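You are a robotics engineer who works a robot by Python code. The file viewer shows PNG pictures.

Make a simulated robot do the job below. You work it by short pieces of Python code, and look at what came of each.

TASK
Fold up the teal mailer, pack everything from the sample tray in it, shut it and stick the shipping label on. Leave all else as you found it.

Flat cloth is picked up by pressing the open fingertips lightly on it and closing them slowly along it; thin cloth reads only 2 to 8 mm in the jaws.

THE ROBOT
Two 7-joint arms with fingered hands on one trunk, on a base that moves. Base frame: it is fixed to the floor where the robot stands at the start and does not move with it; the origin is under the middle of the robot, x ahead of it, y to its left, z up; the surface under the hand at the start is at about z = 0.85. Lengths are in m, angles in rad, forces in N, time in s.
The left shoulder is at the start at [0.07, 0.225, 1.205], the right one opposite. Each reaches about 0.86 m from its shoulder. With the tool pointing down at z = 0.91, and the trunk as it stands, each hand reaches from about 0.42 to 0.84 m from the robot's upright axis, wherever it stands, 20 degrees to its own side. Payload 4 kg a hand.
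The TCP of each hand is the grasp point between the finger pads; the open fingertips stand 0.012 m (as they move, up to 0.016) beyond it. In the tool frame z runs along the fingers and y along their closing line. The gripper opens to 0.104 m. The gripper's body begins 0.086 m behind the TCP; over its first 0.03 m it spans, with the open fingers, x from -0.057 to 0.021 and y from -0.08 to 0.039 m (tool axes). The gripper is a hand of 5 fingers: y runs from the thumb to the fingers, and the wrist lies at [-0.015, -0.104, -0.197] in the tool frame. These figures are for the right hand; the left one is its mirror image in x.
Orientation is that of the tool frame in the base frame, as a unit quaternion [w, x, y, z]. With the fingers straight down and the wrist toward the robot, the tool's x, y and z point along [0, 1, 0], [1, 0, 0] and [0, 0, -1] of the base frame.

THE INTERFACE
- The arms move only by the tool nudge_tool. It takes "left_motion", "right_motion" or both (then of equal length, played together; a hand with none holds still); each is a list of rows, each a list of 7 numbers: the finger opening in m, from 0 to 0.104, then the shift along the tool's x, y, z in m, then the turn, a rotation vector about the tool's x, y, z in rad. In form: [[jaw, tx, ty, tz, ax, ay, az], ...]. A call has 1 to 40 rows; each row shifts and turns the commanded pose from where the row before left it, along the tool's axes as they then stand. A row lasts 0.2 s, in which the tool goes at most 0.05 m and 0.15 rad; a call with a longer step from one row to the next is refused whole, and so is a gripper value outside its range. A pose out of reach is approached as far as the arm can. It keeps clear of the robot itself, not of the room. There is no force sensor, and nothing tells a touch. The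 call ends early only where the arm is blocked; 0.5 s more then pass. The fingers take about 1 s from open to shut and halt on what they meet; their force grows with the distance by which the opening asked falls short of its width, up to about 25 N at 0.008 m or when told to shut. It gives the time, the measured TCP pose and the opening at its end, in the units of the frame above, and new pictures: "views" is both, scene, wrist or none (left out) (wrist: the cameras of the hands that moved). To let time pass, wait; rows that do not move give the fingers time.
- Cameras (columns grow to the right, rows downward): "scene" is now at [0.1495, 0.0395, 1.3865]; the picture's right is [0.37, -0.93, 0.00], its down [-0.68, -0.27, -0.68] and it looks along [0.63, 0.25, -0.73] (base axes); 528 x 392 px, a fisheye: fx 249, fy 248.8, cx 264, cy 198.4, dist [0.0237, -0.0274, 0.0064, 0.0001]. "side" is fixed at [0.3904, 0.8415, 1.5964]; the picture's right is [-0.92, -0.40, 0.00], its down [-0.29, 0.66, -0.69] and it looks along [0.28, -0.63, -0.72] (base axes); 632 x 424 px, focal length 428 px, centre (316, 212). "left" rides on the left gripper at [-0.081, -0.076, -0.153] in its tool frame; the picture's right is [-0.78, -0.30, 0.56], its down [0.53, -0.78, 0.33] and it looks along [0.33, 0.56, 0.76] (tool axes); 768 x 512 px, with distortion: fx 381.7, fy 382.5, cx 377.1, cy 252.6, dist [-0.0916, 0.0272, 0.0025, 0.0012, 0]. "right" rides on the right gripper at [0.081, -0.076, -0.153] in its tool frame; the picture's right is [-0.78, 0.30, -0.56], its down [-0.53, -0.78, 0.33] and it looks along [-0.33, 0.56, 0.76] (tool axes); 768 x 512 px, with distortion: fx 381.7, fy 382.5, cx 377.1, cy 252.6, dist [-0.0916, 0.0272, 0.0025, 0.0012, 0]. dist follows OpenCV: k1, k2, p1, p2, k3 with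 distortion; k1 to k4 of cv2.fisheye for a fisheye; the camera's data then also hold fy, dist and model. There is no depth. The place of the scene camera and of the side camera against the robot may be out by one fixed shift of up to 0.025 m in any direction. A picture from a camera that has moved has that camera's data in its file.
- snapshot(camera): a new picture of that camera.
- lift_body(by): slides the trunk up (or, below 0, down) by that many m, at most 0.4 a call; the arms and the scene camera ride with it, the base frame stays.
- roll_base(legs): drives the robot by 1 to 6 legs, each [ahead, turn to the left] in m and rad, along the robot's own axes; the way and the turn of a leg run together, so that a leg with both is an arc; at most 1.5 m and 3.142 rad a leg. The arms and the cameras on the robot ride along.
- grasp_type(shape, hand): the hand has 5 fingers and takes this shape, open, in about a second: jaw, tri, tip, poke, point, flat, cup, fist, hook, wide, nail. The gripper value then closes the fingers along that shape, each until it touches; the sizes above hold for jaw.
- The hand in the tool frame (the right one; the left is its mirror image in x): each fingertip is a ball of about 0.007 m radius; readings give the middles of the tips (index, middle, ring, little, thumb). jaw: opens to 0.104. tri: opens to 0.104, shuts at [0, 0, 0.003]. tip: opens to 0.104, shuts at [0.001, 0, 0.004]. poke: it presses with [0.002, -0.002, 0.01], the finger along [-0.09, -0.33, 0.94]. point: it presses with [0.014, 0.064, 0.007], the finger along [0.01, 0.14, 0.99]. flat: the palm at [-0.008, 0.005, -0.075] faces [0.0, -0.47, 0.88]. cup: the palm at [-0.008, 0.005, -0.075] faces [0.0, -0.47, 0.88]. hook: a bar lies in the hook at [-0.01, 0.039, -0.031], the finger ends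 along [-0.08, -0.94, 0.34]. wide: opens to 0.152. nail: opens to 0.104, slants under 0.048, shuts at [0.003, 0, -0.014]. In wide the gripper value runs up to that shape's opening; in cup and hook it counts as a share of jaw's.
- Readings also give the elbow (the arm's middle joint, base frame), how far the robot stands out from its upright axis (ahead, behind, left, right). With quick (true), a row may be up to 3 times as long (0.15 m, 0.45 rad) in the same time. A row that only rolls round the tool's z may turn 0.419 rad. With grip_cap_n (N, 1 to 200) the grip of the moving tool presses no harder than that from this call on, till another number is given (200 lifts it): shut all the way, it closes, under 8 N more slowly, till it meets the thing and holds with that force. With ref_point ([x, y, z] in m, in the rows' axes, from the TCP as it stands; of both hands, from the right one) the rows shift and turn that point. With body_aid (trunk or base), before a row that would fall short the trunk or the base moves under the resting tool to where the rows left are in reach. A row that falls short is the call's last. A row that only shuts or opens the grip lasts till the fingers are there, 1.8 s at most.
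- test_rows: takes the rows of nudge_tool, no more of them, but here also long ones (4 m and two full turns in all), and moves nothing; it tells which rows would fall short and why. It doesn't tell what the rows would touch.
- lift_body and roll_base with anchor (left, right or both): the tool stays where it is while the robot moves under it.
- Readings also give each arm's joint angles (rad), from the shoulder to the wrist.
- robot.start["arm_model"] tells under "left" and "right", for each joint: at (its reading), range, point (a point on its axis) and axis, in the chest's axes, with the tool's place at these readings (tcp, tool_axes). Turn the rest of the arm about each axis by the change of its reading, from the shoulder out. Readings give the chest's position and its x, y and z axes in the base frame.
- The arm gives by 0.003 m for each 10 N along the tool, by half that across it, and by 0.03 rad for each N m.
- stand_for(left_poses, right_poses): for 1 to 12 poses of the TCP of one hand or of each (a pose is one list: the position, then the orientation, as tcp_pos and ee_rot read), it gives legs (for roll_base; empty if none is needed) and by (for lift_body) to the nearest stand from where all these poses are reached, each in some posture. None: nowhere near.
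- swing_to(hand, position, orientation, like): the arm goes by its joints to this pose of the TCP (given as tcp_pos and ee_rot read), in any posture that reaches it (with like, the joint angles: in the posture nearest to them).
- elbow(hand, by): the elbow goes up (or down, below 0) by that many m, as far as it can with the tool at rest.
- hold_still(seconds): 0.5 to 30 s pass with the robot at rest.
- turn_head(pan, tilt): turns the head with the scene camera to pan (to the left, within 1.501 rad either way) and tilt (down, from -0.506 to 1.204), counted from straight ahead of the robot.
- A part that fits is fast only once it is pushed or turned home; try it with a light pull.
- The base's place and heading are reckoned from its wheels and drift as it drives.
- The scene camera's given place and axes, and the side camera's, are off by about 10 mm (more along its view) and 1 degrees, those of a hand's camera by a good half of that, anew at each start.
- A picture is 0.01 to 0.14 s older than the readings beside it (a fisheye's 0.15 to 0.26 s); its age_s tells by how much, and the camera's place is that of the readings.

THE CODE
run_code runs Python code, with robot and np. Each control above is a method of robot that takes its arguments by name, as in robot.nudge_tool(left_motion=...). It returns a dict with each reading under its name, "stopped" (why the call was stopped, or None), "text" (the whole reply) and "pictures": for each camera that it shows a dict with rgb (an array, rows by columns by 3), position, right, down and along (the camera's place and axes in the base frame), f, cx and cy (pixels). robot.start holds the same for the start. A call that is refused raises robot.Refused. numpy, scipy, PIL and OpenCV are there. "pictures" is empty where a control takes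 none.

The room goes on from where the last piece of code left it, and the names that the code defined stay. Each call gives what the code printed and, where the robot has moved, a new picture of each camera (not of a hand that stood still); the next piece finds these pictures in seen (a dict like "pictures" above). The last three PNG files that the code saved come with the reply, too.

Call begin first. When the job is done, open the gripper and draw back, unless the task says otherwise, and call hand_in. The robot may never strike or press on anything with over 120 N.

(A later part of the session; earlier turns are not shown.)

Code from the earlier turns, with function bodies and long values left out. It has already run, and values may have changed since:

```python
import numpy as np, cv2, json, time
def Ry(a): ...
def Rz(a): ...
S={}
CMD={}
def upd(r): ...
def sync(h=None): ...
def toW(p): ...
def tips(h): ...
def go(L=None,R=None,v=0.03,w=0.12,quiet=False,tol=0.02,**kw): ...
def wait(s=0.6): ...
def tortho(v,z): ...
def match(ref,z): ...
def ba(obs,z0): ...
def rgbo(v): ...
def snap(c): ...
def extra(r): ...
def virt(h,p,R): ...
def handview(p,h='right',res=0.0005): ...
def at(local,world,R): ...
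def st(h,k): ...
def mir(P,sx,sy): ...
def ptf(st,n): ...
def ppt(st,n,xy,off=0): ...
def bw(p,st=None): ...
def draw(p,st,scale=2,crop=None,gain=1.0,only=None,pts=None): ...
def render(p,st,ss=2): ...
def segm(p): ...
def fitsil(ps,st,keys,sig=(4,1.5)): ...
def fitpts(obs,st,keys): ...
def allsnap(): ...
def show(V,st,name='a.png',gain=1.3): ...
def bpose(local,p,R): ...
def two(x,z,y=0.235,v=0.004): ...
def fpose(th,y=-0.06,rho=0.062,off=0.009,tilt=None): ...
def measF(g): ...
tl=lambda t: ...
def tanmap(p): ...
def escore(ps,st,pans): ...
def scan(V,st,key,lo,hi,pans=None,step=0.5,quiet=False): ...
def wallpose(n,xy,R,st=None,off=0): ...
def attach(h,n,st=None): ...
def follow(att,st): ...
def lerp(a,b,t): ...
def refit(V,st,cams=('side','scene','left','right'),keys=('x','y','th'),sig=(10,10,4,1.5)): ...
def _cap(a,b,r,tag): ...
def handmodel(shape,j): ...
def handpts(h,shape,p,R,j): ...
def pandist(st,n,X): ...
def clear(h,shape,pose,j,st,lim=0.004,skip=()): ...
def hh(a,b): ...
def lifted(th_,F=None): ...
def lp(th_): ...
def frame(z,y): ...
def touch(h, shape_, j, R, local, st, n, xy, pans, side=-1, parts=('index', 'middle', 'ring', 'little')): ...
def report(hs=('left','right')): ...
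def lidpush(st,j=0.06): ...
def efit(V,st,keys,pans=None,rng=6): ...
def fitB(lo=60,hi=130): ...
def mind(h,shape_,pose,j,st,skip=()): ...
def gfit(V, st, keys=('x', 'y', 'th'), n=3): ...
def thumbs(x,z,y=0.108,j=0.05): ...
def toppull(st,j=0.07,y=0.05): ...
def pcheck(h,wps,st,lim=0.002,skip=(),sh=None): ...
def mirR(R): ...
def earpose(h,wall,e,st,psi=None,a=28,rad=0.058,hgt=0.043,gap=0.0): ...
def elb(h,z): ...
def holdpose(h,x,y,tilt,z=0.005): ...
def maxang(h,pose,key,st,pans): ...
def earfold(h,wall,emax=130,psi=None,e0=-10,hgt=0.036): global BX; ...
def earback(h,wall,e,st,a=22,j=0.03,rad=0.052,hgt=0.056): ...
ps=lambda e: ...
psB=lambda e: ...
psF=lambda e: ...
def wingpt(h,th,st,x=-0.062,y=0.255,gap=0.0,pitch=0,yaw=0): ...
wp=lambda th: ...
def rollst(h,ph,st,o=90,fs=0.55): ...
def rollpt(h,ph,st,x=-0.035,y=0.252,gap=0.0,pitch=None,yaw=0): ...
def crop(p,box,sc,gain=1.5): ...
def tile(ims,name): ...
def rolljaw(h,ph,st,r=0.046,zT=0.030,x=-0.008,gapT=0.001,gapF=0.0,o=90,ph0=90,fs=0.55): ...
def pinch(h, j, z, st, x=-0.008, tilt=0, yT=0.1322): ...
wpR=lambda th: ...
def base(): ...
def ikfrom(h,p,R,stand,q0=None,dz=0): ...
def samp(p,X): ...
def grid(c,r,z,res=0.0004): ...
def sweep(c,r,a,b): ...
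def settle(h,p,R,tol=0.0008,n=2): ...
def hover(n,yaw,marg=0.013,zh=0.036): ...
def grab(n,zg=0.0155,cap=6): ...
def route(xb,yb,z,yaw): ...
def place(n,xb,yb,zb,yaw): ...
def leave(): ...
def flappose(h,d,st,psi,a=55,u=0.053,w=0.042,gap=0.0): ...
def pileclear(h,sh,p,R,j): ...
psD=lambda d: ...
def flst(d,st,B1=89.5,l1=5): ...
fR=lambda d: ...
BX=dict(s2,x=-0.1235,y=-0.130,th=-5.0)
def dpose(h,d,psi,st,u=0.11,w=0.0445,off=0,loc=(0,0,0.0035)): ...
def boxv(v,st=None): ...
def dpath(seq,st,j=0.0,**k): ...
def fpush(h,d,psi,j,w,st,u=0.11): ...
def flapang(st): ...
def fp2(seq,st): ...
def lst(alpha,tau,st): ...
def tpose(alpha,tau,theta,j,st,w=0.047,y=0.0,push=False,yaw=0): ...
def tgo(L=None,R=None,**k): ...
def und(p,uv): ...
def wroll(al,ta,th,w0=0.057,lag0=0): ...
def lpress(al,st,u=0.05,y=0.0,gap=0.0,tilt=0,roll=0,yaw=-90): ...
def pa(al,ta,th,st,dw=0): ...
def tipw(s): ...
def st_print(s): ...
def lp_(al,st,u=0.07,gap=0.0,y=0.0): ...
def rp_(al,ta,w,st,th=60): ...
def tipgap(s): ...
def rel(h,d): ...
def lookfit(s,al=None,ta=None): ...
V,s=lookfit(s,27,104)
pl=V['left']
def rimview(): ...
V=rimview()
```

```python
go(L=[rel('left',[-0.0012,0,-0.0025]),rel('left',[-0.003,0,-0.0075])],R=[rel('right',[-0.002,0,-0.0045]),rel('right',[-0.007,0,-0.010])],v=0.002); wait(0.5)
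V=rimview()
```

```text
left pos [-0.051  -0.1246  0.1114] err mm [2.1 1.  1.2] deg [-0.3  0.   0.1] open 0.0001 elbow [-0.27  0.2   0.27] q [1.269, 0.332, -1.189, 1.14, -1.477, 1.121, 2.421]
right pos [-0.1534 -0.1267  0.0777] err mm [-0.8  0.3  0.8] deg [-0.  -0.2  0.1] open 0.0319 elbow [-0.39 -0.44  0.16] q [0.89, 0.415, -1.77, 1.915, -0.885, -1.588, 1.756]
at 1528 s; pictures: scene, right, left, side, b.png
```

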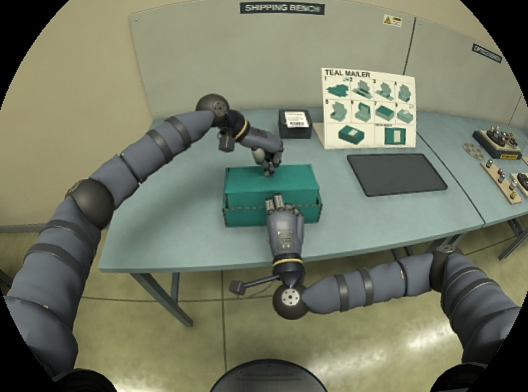

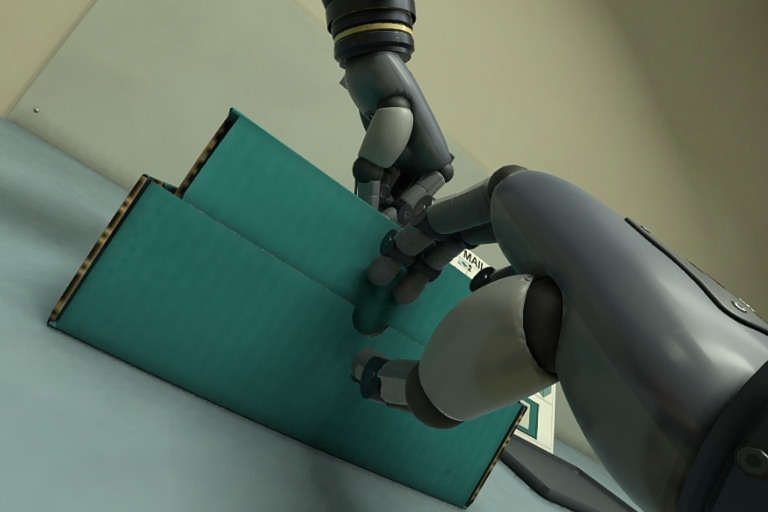

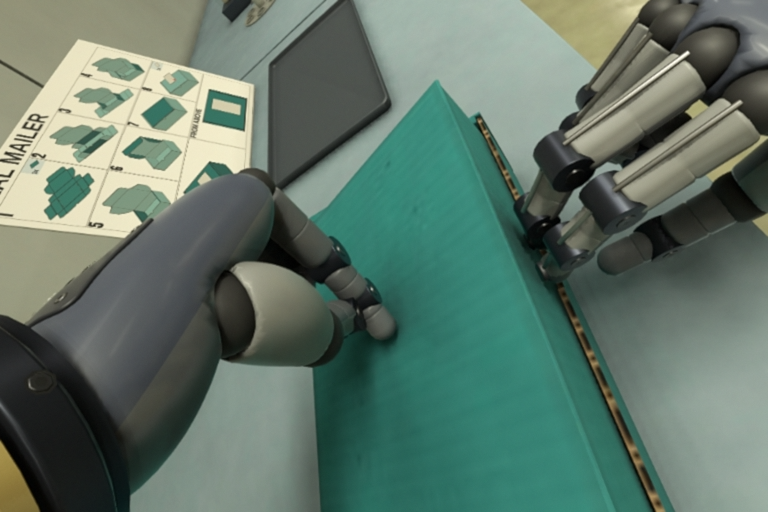

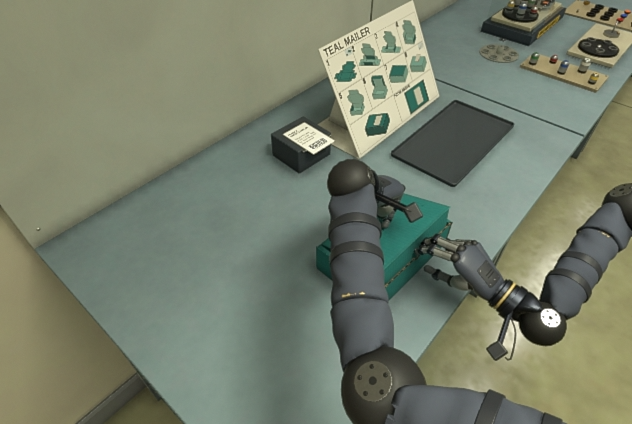

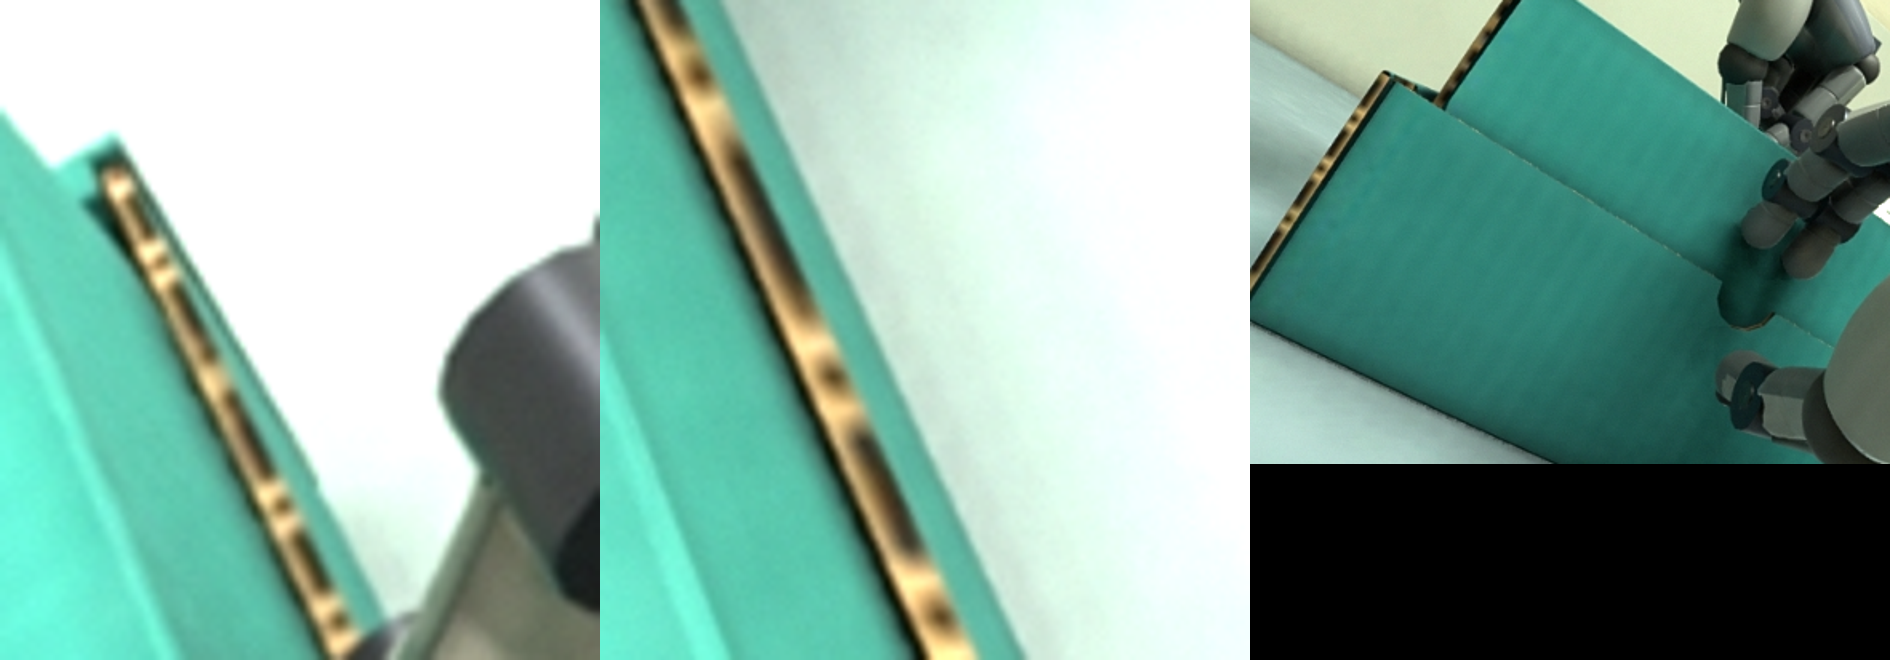

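```python
go(R=[rel('right',[-0.012,0,0.0]),rel('right',[-0.03,0,0.003])],v=0.004); wait(0.5)
V=allsnap(); s=efit(V,dict(lst(19,103,s),x=-0.057,F=89),['x','y','th','lid','tuck','F']); st_print(s); print(s['F'],tipgap(s))
Rl,tl_=ptf(s,'lid'); print(np.round((tips('left')[[0,4]]-tl_)@Rl,4))
show(V,s,'a.png')
```

```text
right pos [-0.1822 -0.1261  0.0811] err mm [0.4 0.5 1.2] deg [-0.1 -0.1 -0.2] open 0.0311 elbow [-0.4  -0.45  0.15] q [0.864, 0.424, -1.801, 1.993, -0.925, -1.656, 1.716]
{'x': -0.0594, 'y': -0.1256, 'th': -0.5289, 'tuck': 104.7327} alpha 25.5 tip (np.float64(0.0522), np.float64(-0.0009), np.float64(-0.0379))
93.6993 tip inside by -2.9 mm, above rim by 0.7 mm
[[ 0.2341  0.007   0.0004]
 [ 0.2243 -0.0074 -0.0067]]
at 1531 s; pictures: scene, right, side, a.png
```

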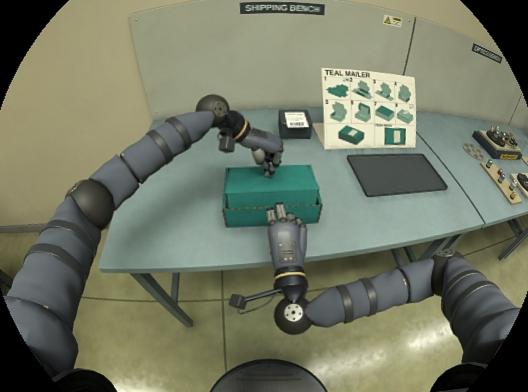

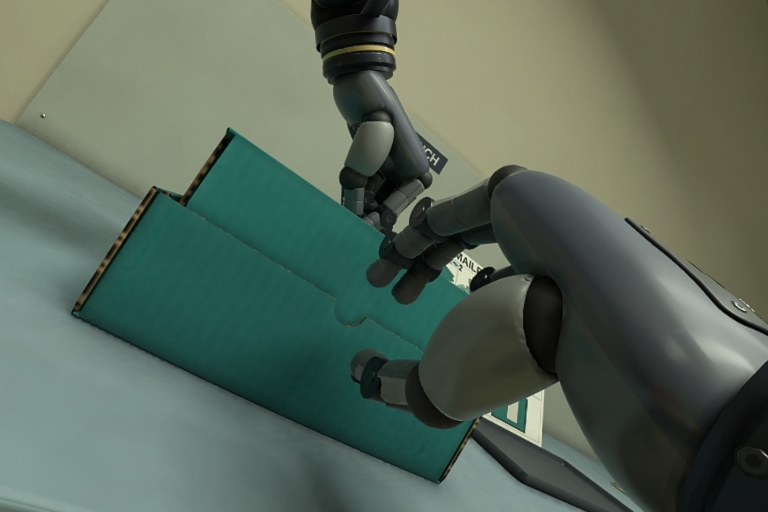

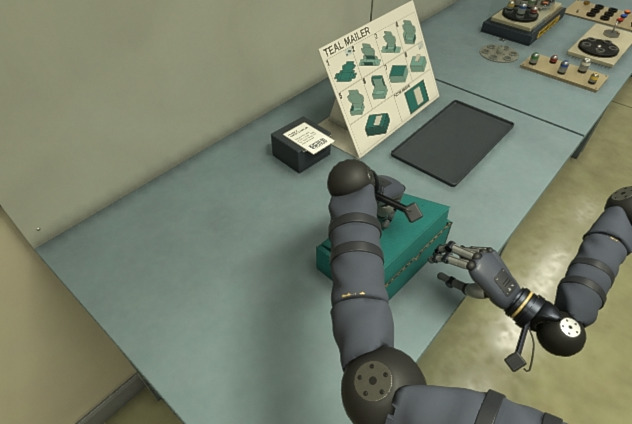

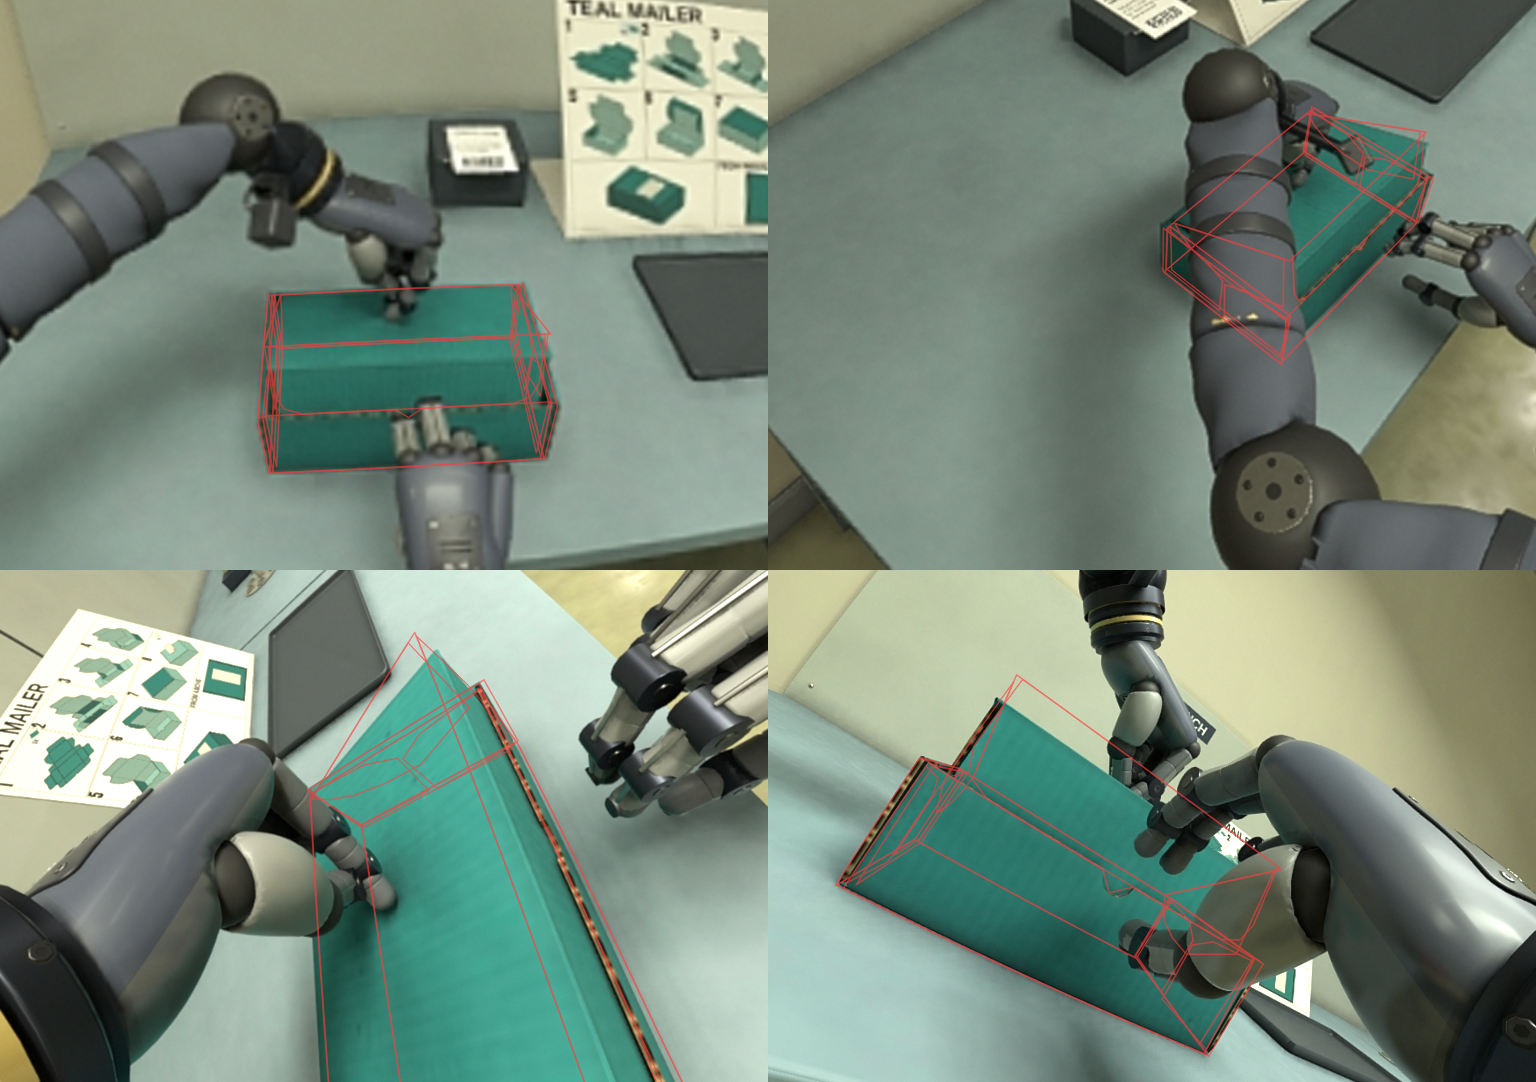

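```python
s=gfit(V,dict(lst(19,103,s),x=-0.057,F=90),keys=('x','y','th','lid')); st_print(s)
Rl,tl_=ptf(s,'lid'); print(np.round((tips('left')[[0,4]]-tl_)@Rl,4))
Hg=ppt(s,'lid',(0.1518,0)); ball=tips('left')[0]; p,R,j=CMD['left']
def arcL(d): return (p+(Rz(s['th'])@Ry(-d)@Rz(-s['th'])@(ball-Hg)+Hg-ball),R,j)
print(np.round(arcL(19)[0]-p,4),np.round(ball+arcL(19)[0]-p,4))
go(L=[arcL(5),arcL(10),arcL(15)],v=0.002); wait(0.5)
V=rimview()
```

```text
{'x': -0.0546, 'y': -0.1286, 'th': -0.3767, 'tuck': 103.0} alpha 18.3 tip (np.float64(0.0304), np.float64(0.0023), np.float64(-0.042))
[[ 0.2381  0.01   -0.0084]
 [ 0.2275 -0.0045 -0.0141]]
[-0.0071  0.     -0.0277] [-0.0634 -0.1186  0.0833]
left pos [-0.0568 -0.1259  0.0889] err mm [ 2.7 -0.3  0.4] deg [-0.3 -0.1  0.1] open 0.0001 elbow [-0.28  0.21  0.26] q [1.23, 0.342, -1.203, 1.161, -1.492, 1.086, 2.414]
at 1534 s; pictures: scene, left, side, b.png
```

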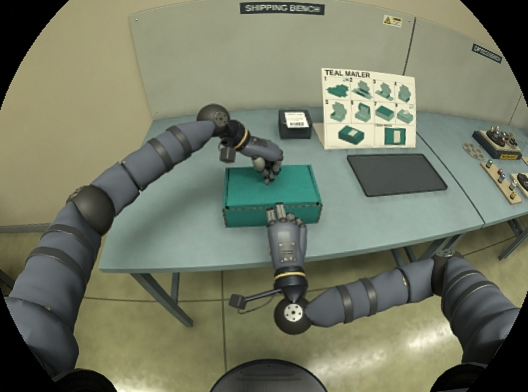

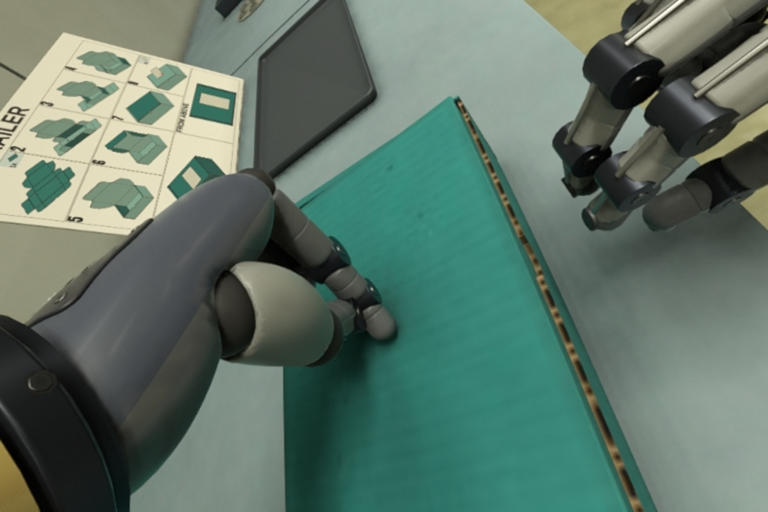

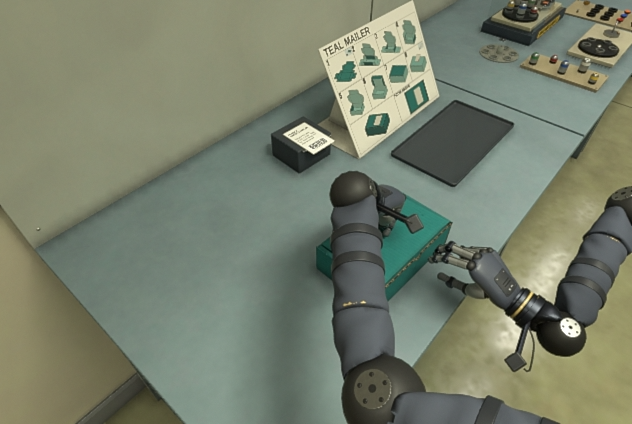

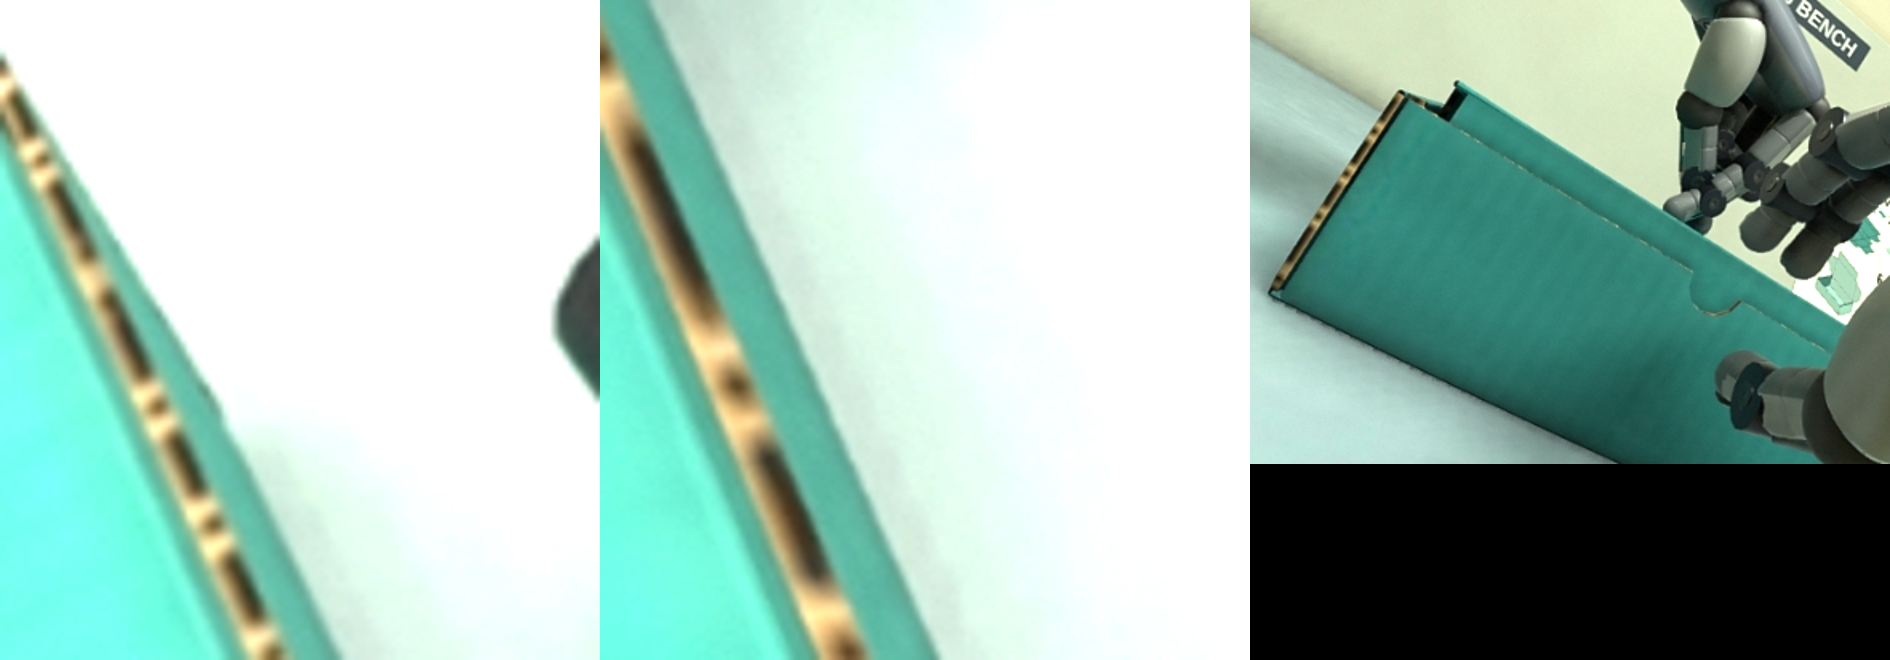

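```python
go(L=[arcL(18)],v=0.0015); wait(0.5)
Va=allsnap()
go(L=[arcL(20.5)],v=0.0015); wait(0.8); report(('left',))
V=allsnap(); print(np.round(tips('left')[[0,4]],4))
tile([crop(Va['right'],(60,130,460,420),2.2),crop(V['right'],(60,130,460,420),2.2)],'b.png')
```

```text
left pos [-0.0581 -0.1243  0.0856] err mm [1.9 1.2 1.6] deg [-0.3 -0.1  0.1] open 0.0001 elbow [-0.28  0.21  0.26] q [1.223, 0.344, -1.203, 1.162, -1.494, 1.08, 2.41]
left pos [-0.0589 -0.1251  0.0816] err mm [1.4 0.5 1.3] deg [-0.3 -0.1  0.1] open 0.0001 elbow [-0.28  0.21  0.25] q [1.216, 0.346, -1.204, 1.162, -1.496, 1.073, 2.407]
left pos [-0.0589 -0.1251  0.0816] err mm [1.4 0.5 1.3] deg [-0.3 -0.1  0.1] open 0.0001 elbow [-0.28  0.21  0.25] q [1.216, 0.346, -1.204, 1.162, -1.496, 1.073, 2.407]
[[-0.0644 -0.1165  0.0825]
 [-0.0529 -0.132   0.0845]]
at 1537 s; pictures: scene, left, side, b.png
```

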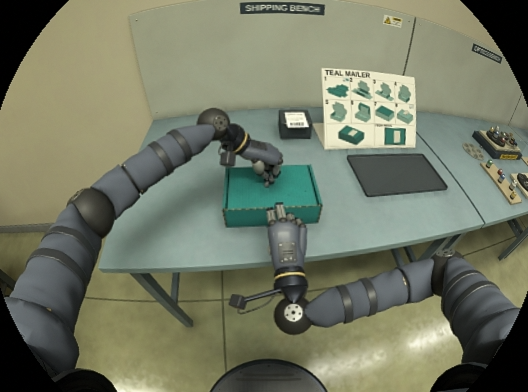

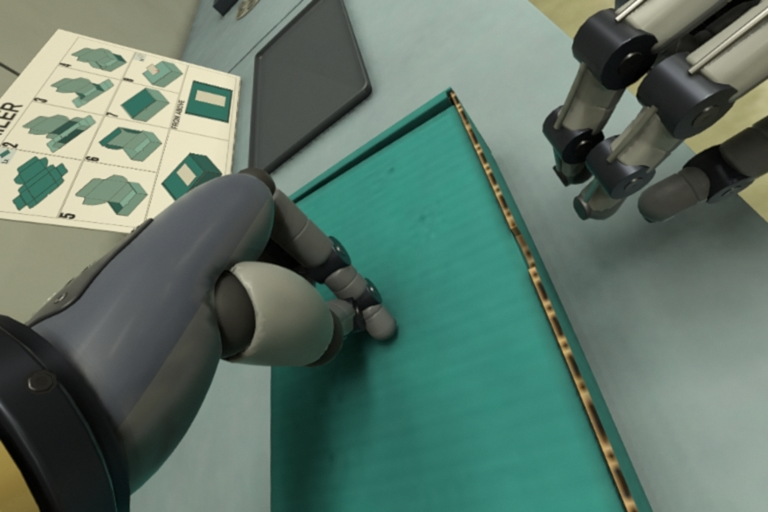

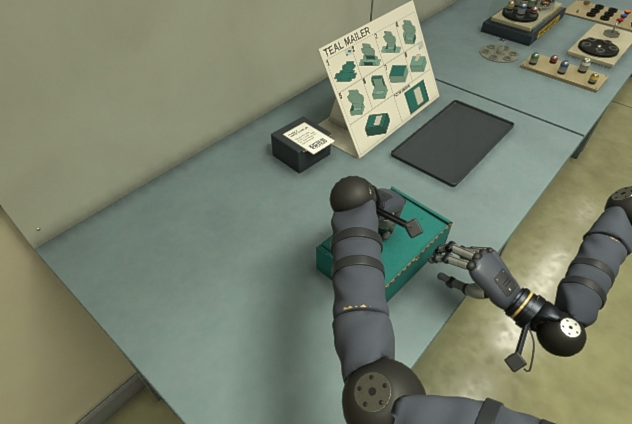

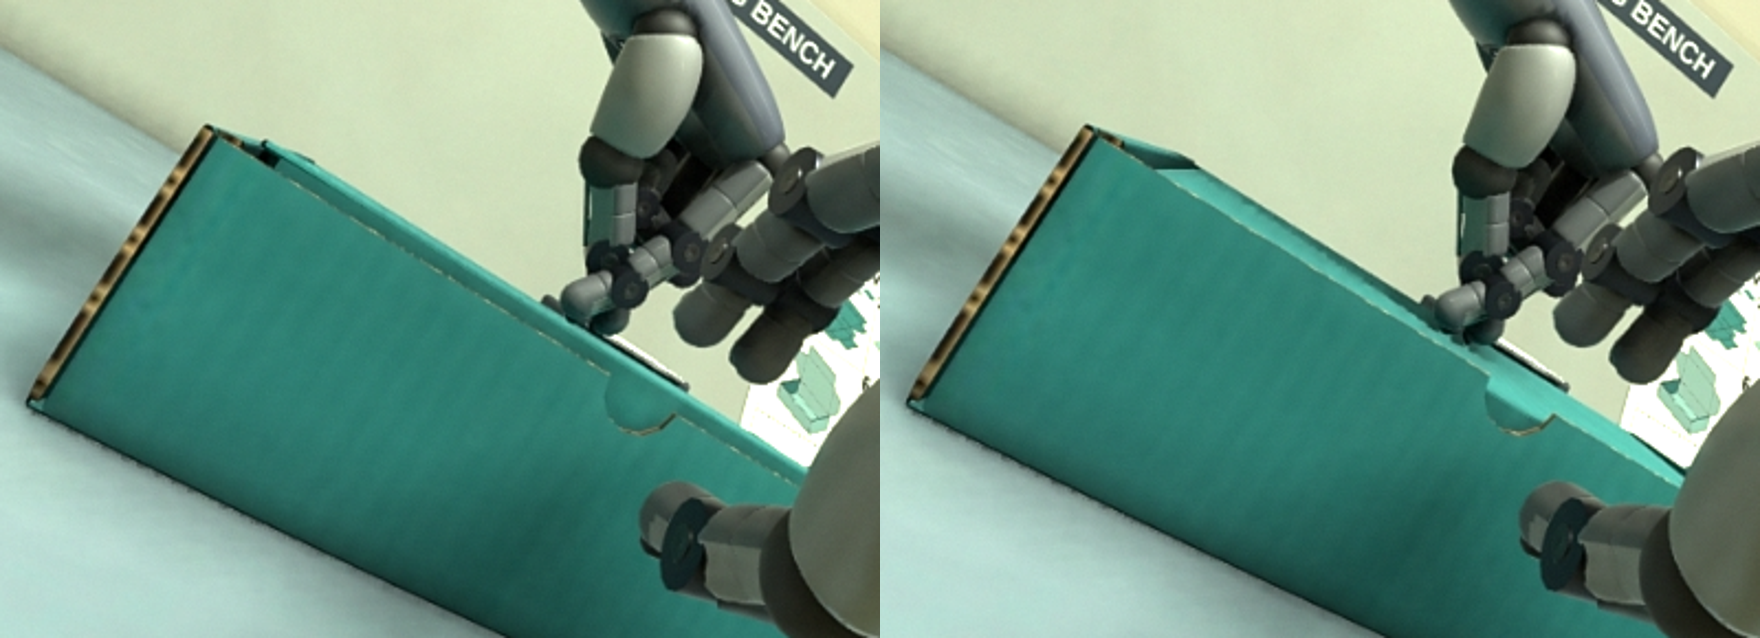

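```python
p,R,j=CMD['left']
go(L=[(p+np.array([0,0,0.012]),R,0.0)],v=0.002,quiet=True); go(L=[(p+np.array([0,0,0.04]),R,0.03)],v=0.01); wait(1.0)
Va=allsnap(); wait(8.0)
V=allsnap()
tile([crop(Va['right'],(60,130,460,420),2.2),crop(V['right'],(60,130,460,420),2.2)],'b.png')
```

```text
left pos [-0.0593 -0.1278  0.1192] err mm [ 1.  -2.2 -1.1] deg [-0.2 -0.1  0.1] open 0.026 elbow [-0.28  0.21  0.27] q [1.274, 0.351, -1.192, 1.192, -1.484, 1.121, 2.463]
at 1549 s; pictures: scene, left, side, b.png
```

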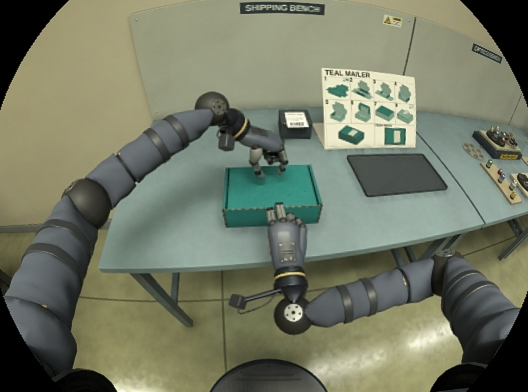

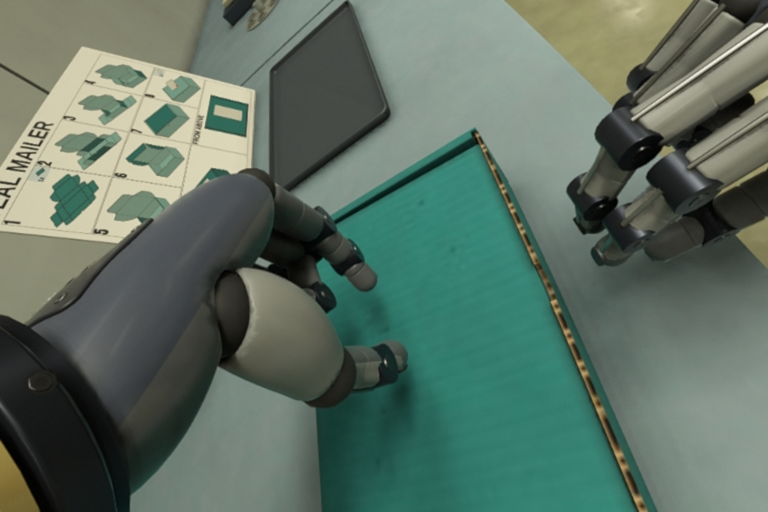

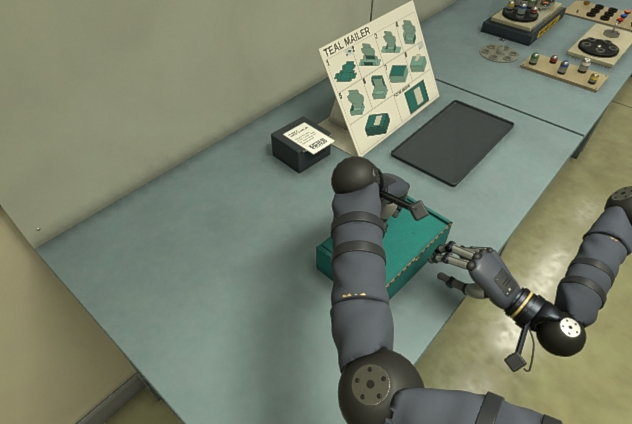

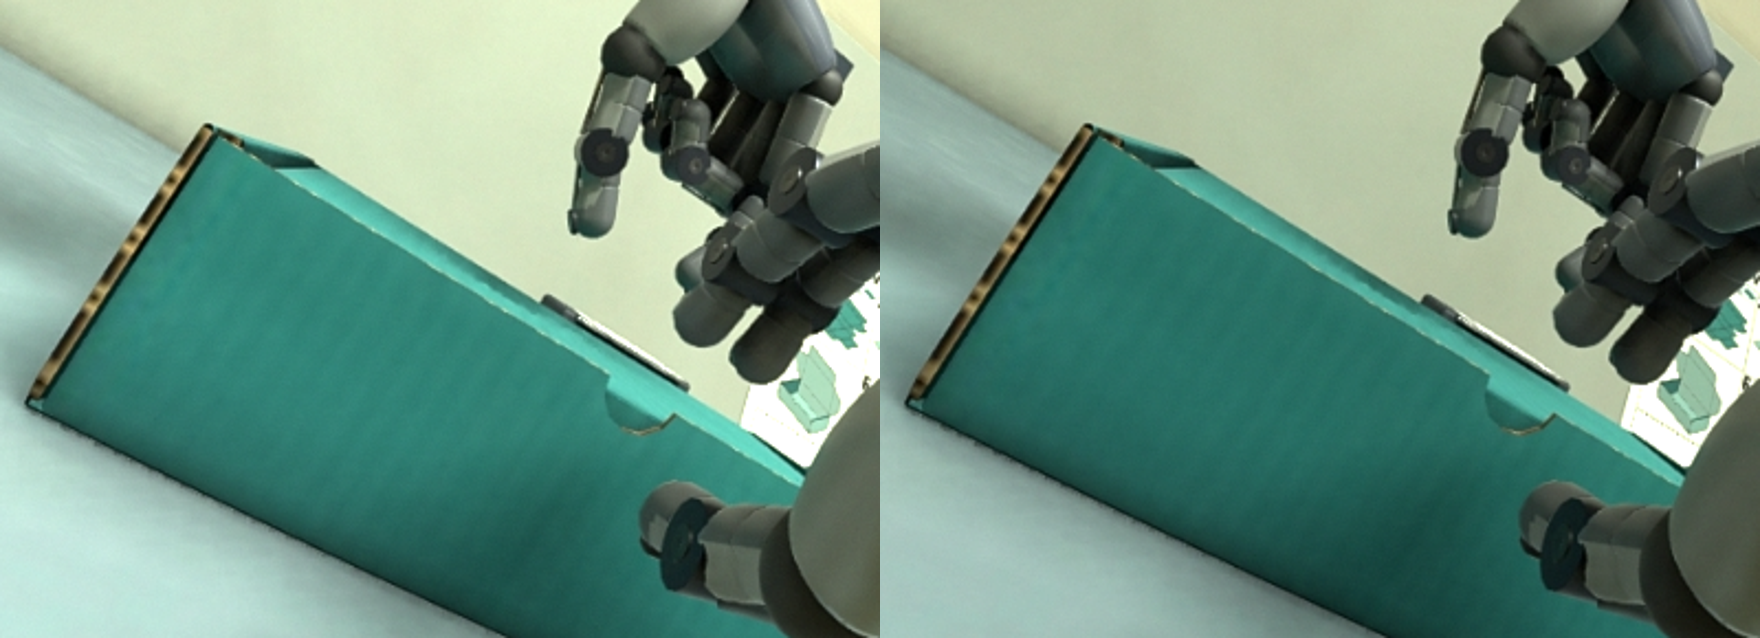

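```python
p,R,j=CMD['left']; pr,Rr,jr=CMD['right']
tgo(L=[(p+np.array([0,0.03,0.05]),R,0.05),(np.array([-0.08,0.14,0.20]),R,0.06)],R=[(pr+np.array([-0.01,0,0.06]),Rr,0.04),(np.array([-0.14,-0.33,0.22]),Rr,0.06)])
V=allsnap(); s=gfit(V,dict(lst(-1,90,s),F=90),keys=('x','y','th')); s=efit(V,s,['x','y','th'],pans=['F','oL','oR','base']) ; st_print(s); BX.update(s)
show(V,s,'a.png')
tile([crop(V['side'],(255,105,375,185),7),crop(V['scene'],(268,100,328,150),11)],'b.png')
```

```text
left pos [-0.0781  0.1391  0.1994] err mm [ 1.9 -0.9 -0.6] deg [-0.2  0.1  0.1] open 0.0589 elbow [-0.36  0.37  0.3 ] q [1.295, 0.894, -1.009, 1.339, -1.21, 1.447, 2.185]
right pos [-0.1387 -0.3284  0.2212] err mm [1.3 1.6 1.2] deg [-0.  -0.1  0. ] open 0.058 elbow [-0.5  -0.61  0.3 ] q [1.182, 1.15, -1.63, 2.334, -0.62, -1.187, 1.822]
Traceback (most recent call last):
  File "code201", line 3, in <module>
    V=allsnap(); s=gfit(V,dict(lst(-1,90,s),F=90),keys=('x','y','th')); s=efit(V,s,['x','y','th'],pans=['F','oL','oR','base']) ; st_print(s); BX.update(s)
                                                                          ~~~~^^^^^^^^^^^^^^^^^^^^^^^^^^^^^^^^^^^^^^^^^^^^^^^^
  File "code50", line 8, in efit
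    r=minimize(f,np.zeros(len(keys)),method='Nelder-Mead',options=dict(initial_simplex=np.vstack([np.zeros(len(keys)),np.eye(len(keys))*1.5]),xatol=0.1,fatol=1e-4,maxfev=400))
  File "code50", line 7, in <lambda>
    f=lambda u:-escore(ps,dict(st,**dict(zip(keys,x0+u*sc))),pans)
                ~~~~~~^^^^^^^^^^^^^^^^^^^^^^^^^^^^^^^^^^^^^^^^^^^^
KeyError: 'base'
at 1552 s; pictures: scene, right, left, side
```

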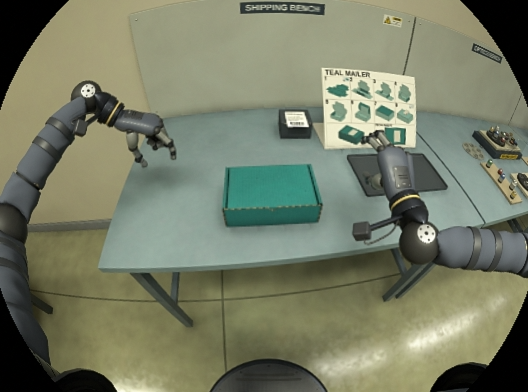

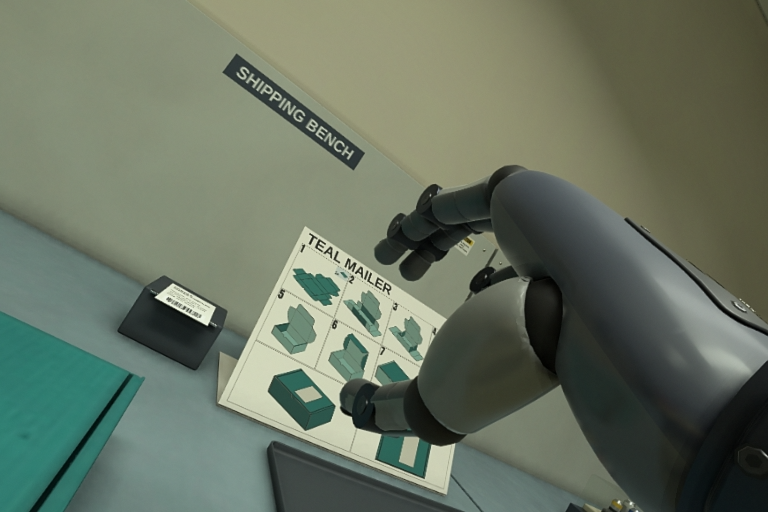

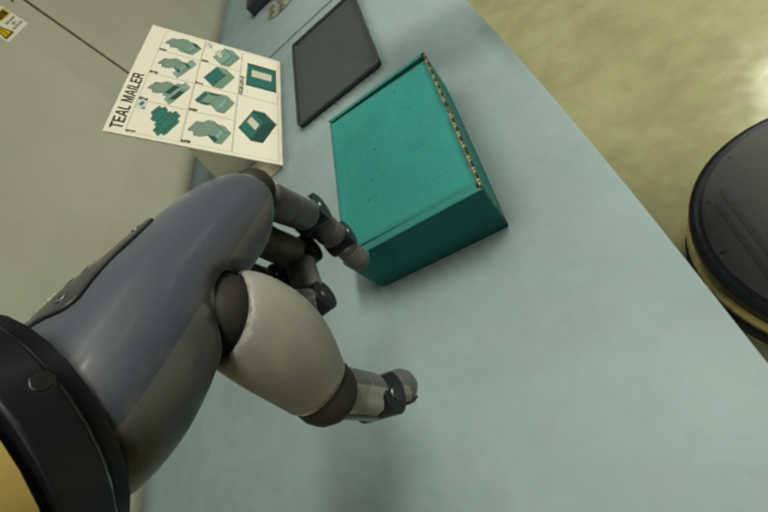

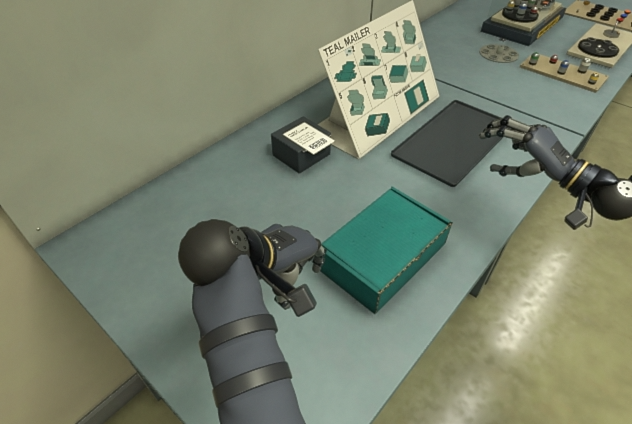

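```python
V=allsnap(); s=gfit(V,dict(lst(-1,90,s),F=90),keys=('x','y','th')); st_print(s); BX.update(s)
show(V,s,'a.png'); V_shut=V
tile([crop(V['side'],(255,105,375,185),7),crop(V['right'],(110,265,240,380),6)],'b.png')
print(base(),S['stands out'])
r=robot.roll_base(legs=[[0.12,0.0]]); upd(r); sync(); print(r['stopped'],base()); report()
```

```text
{'x': -0.0548, 'y': -0.1291, 'th': -0.6724, 'tuck': 90.0} alpha -1.0 tip (np.float64(-0.1775), np.float64(-0.1999), np.float64(0.0205))
(array([-0.672 , -0.0803]), np.float64(-4.121523175007656)) [0.644, 0.27, 0.546, 0.582]
None (array([-0.5554, -0.0887]), np.float64(-4.350706293059986))
left pos [0.0437 0.1274 0.2006] err mm [0. 0. 0.] deg [0. 0. 0.] open 0.0589 elbow [-0.24  0.36  0.3 ] q [1.295, 0.892, -1.011, 1.337, -1.211, 1.449, 2.187]
right pos [-0.0191 -0.3373  0.2209] err mm [0. 0. 0.] deg [0. 0. 0.] open 0.0579 elbow [-0.38 -0.62  0.29] q [1.18, 1.15, -1.63, 2.334, -0.623, -1.189, 1.822]
at 1553 s; pictures: scene, right, left, side, a.png, b.png
```

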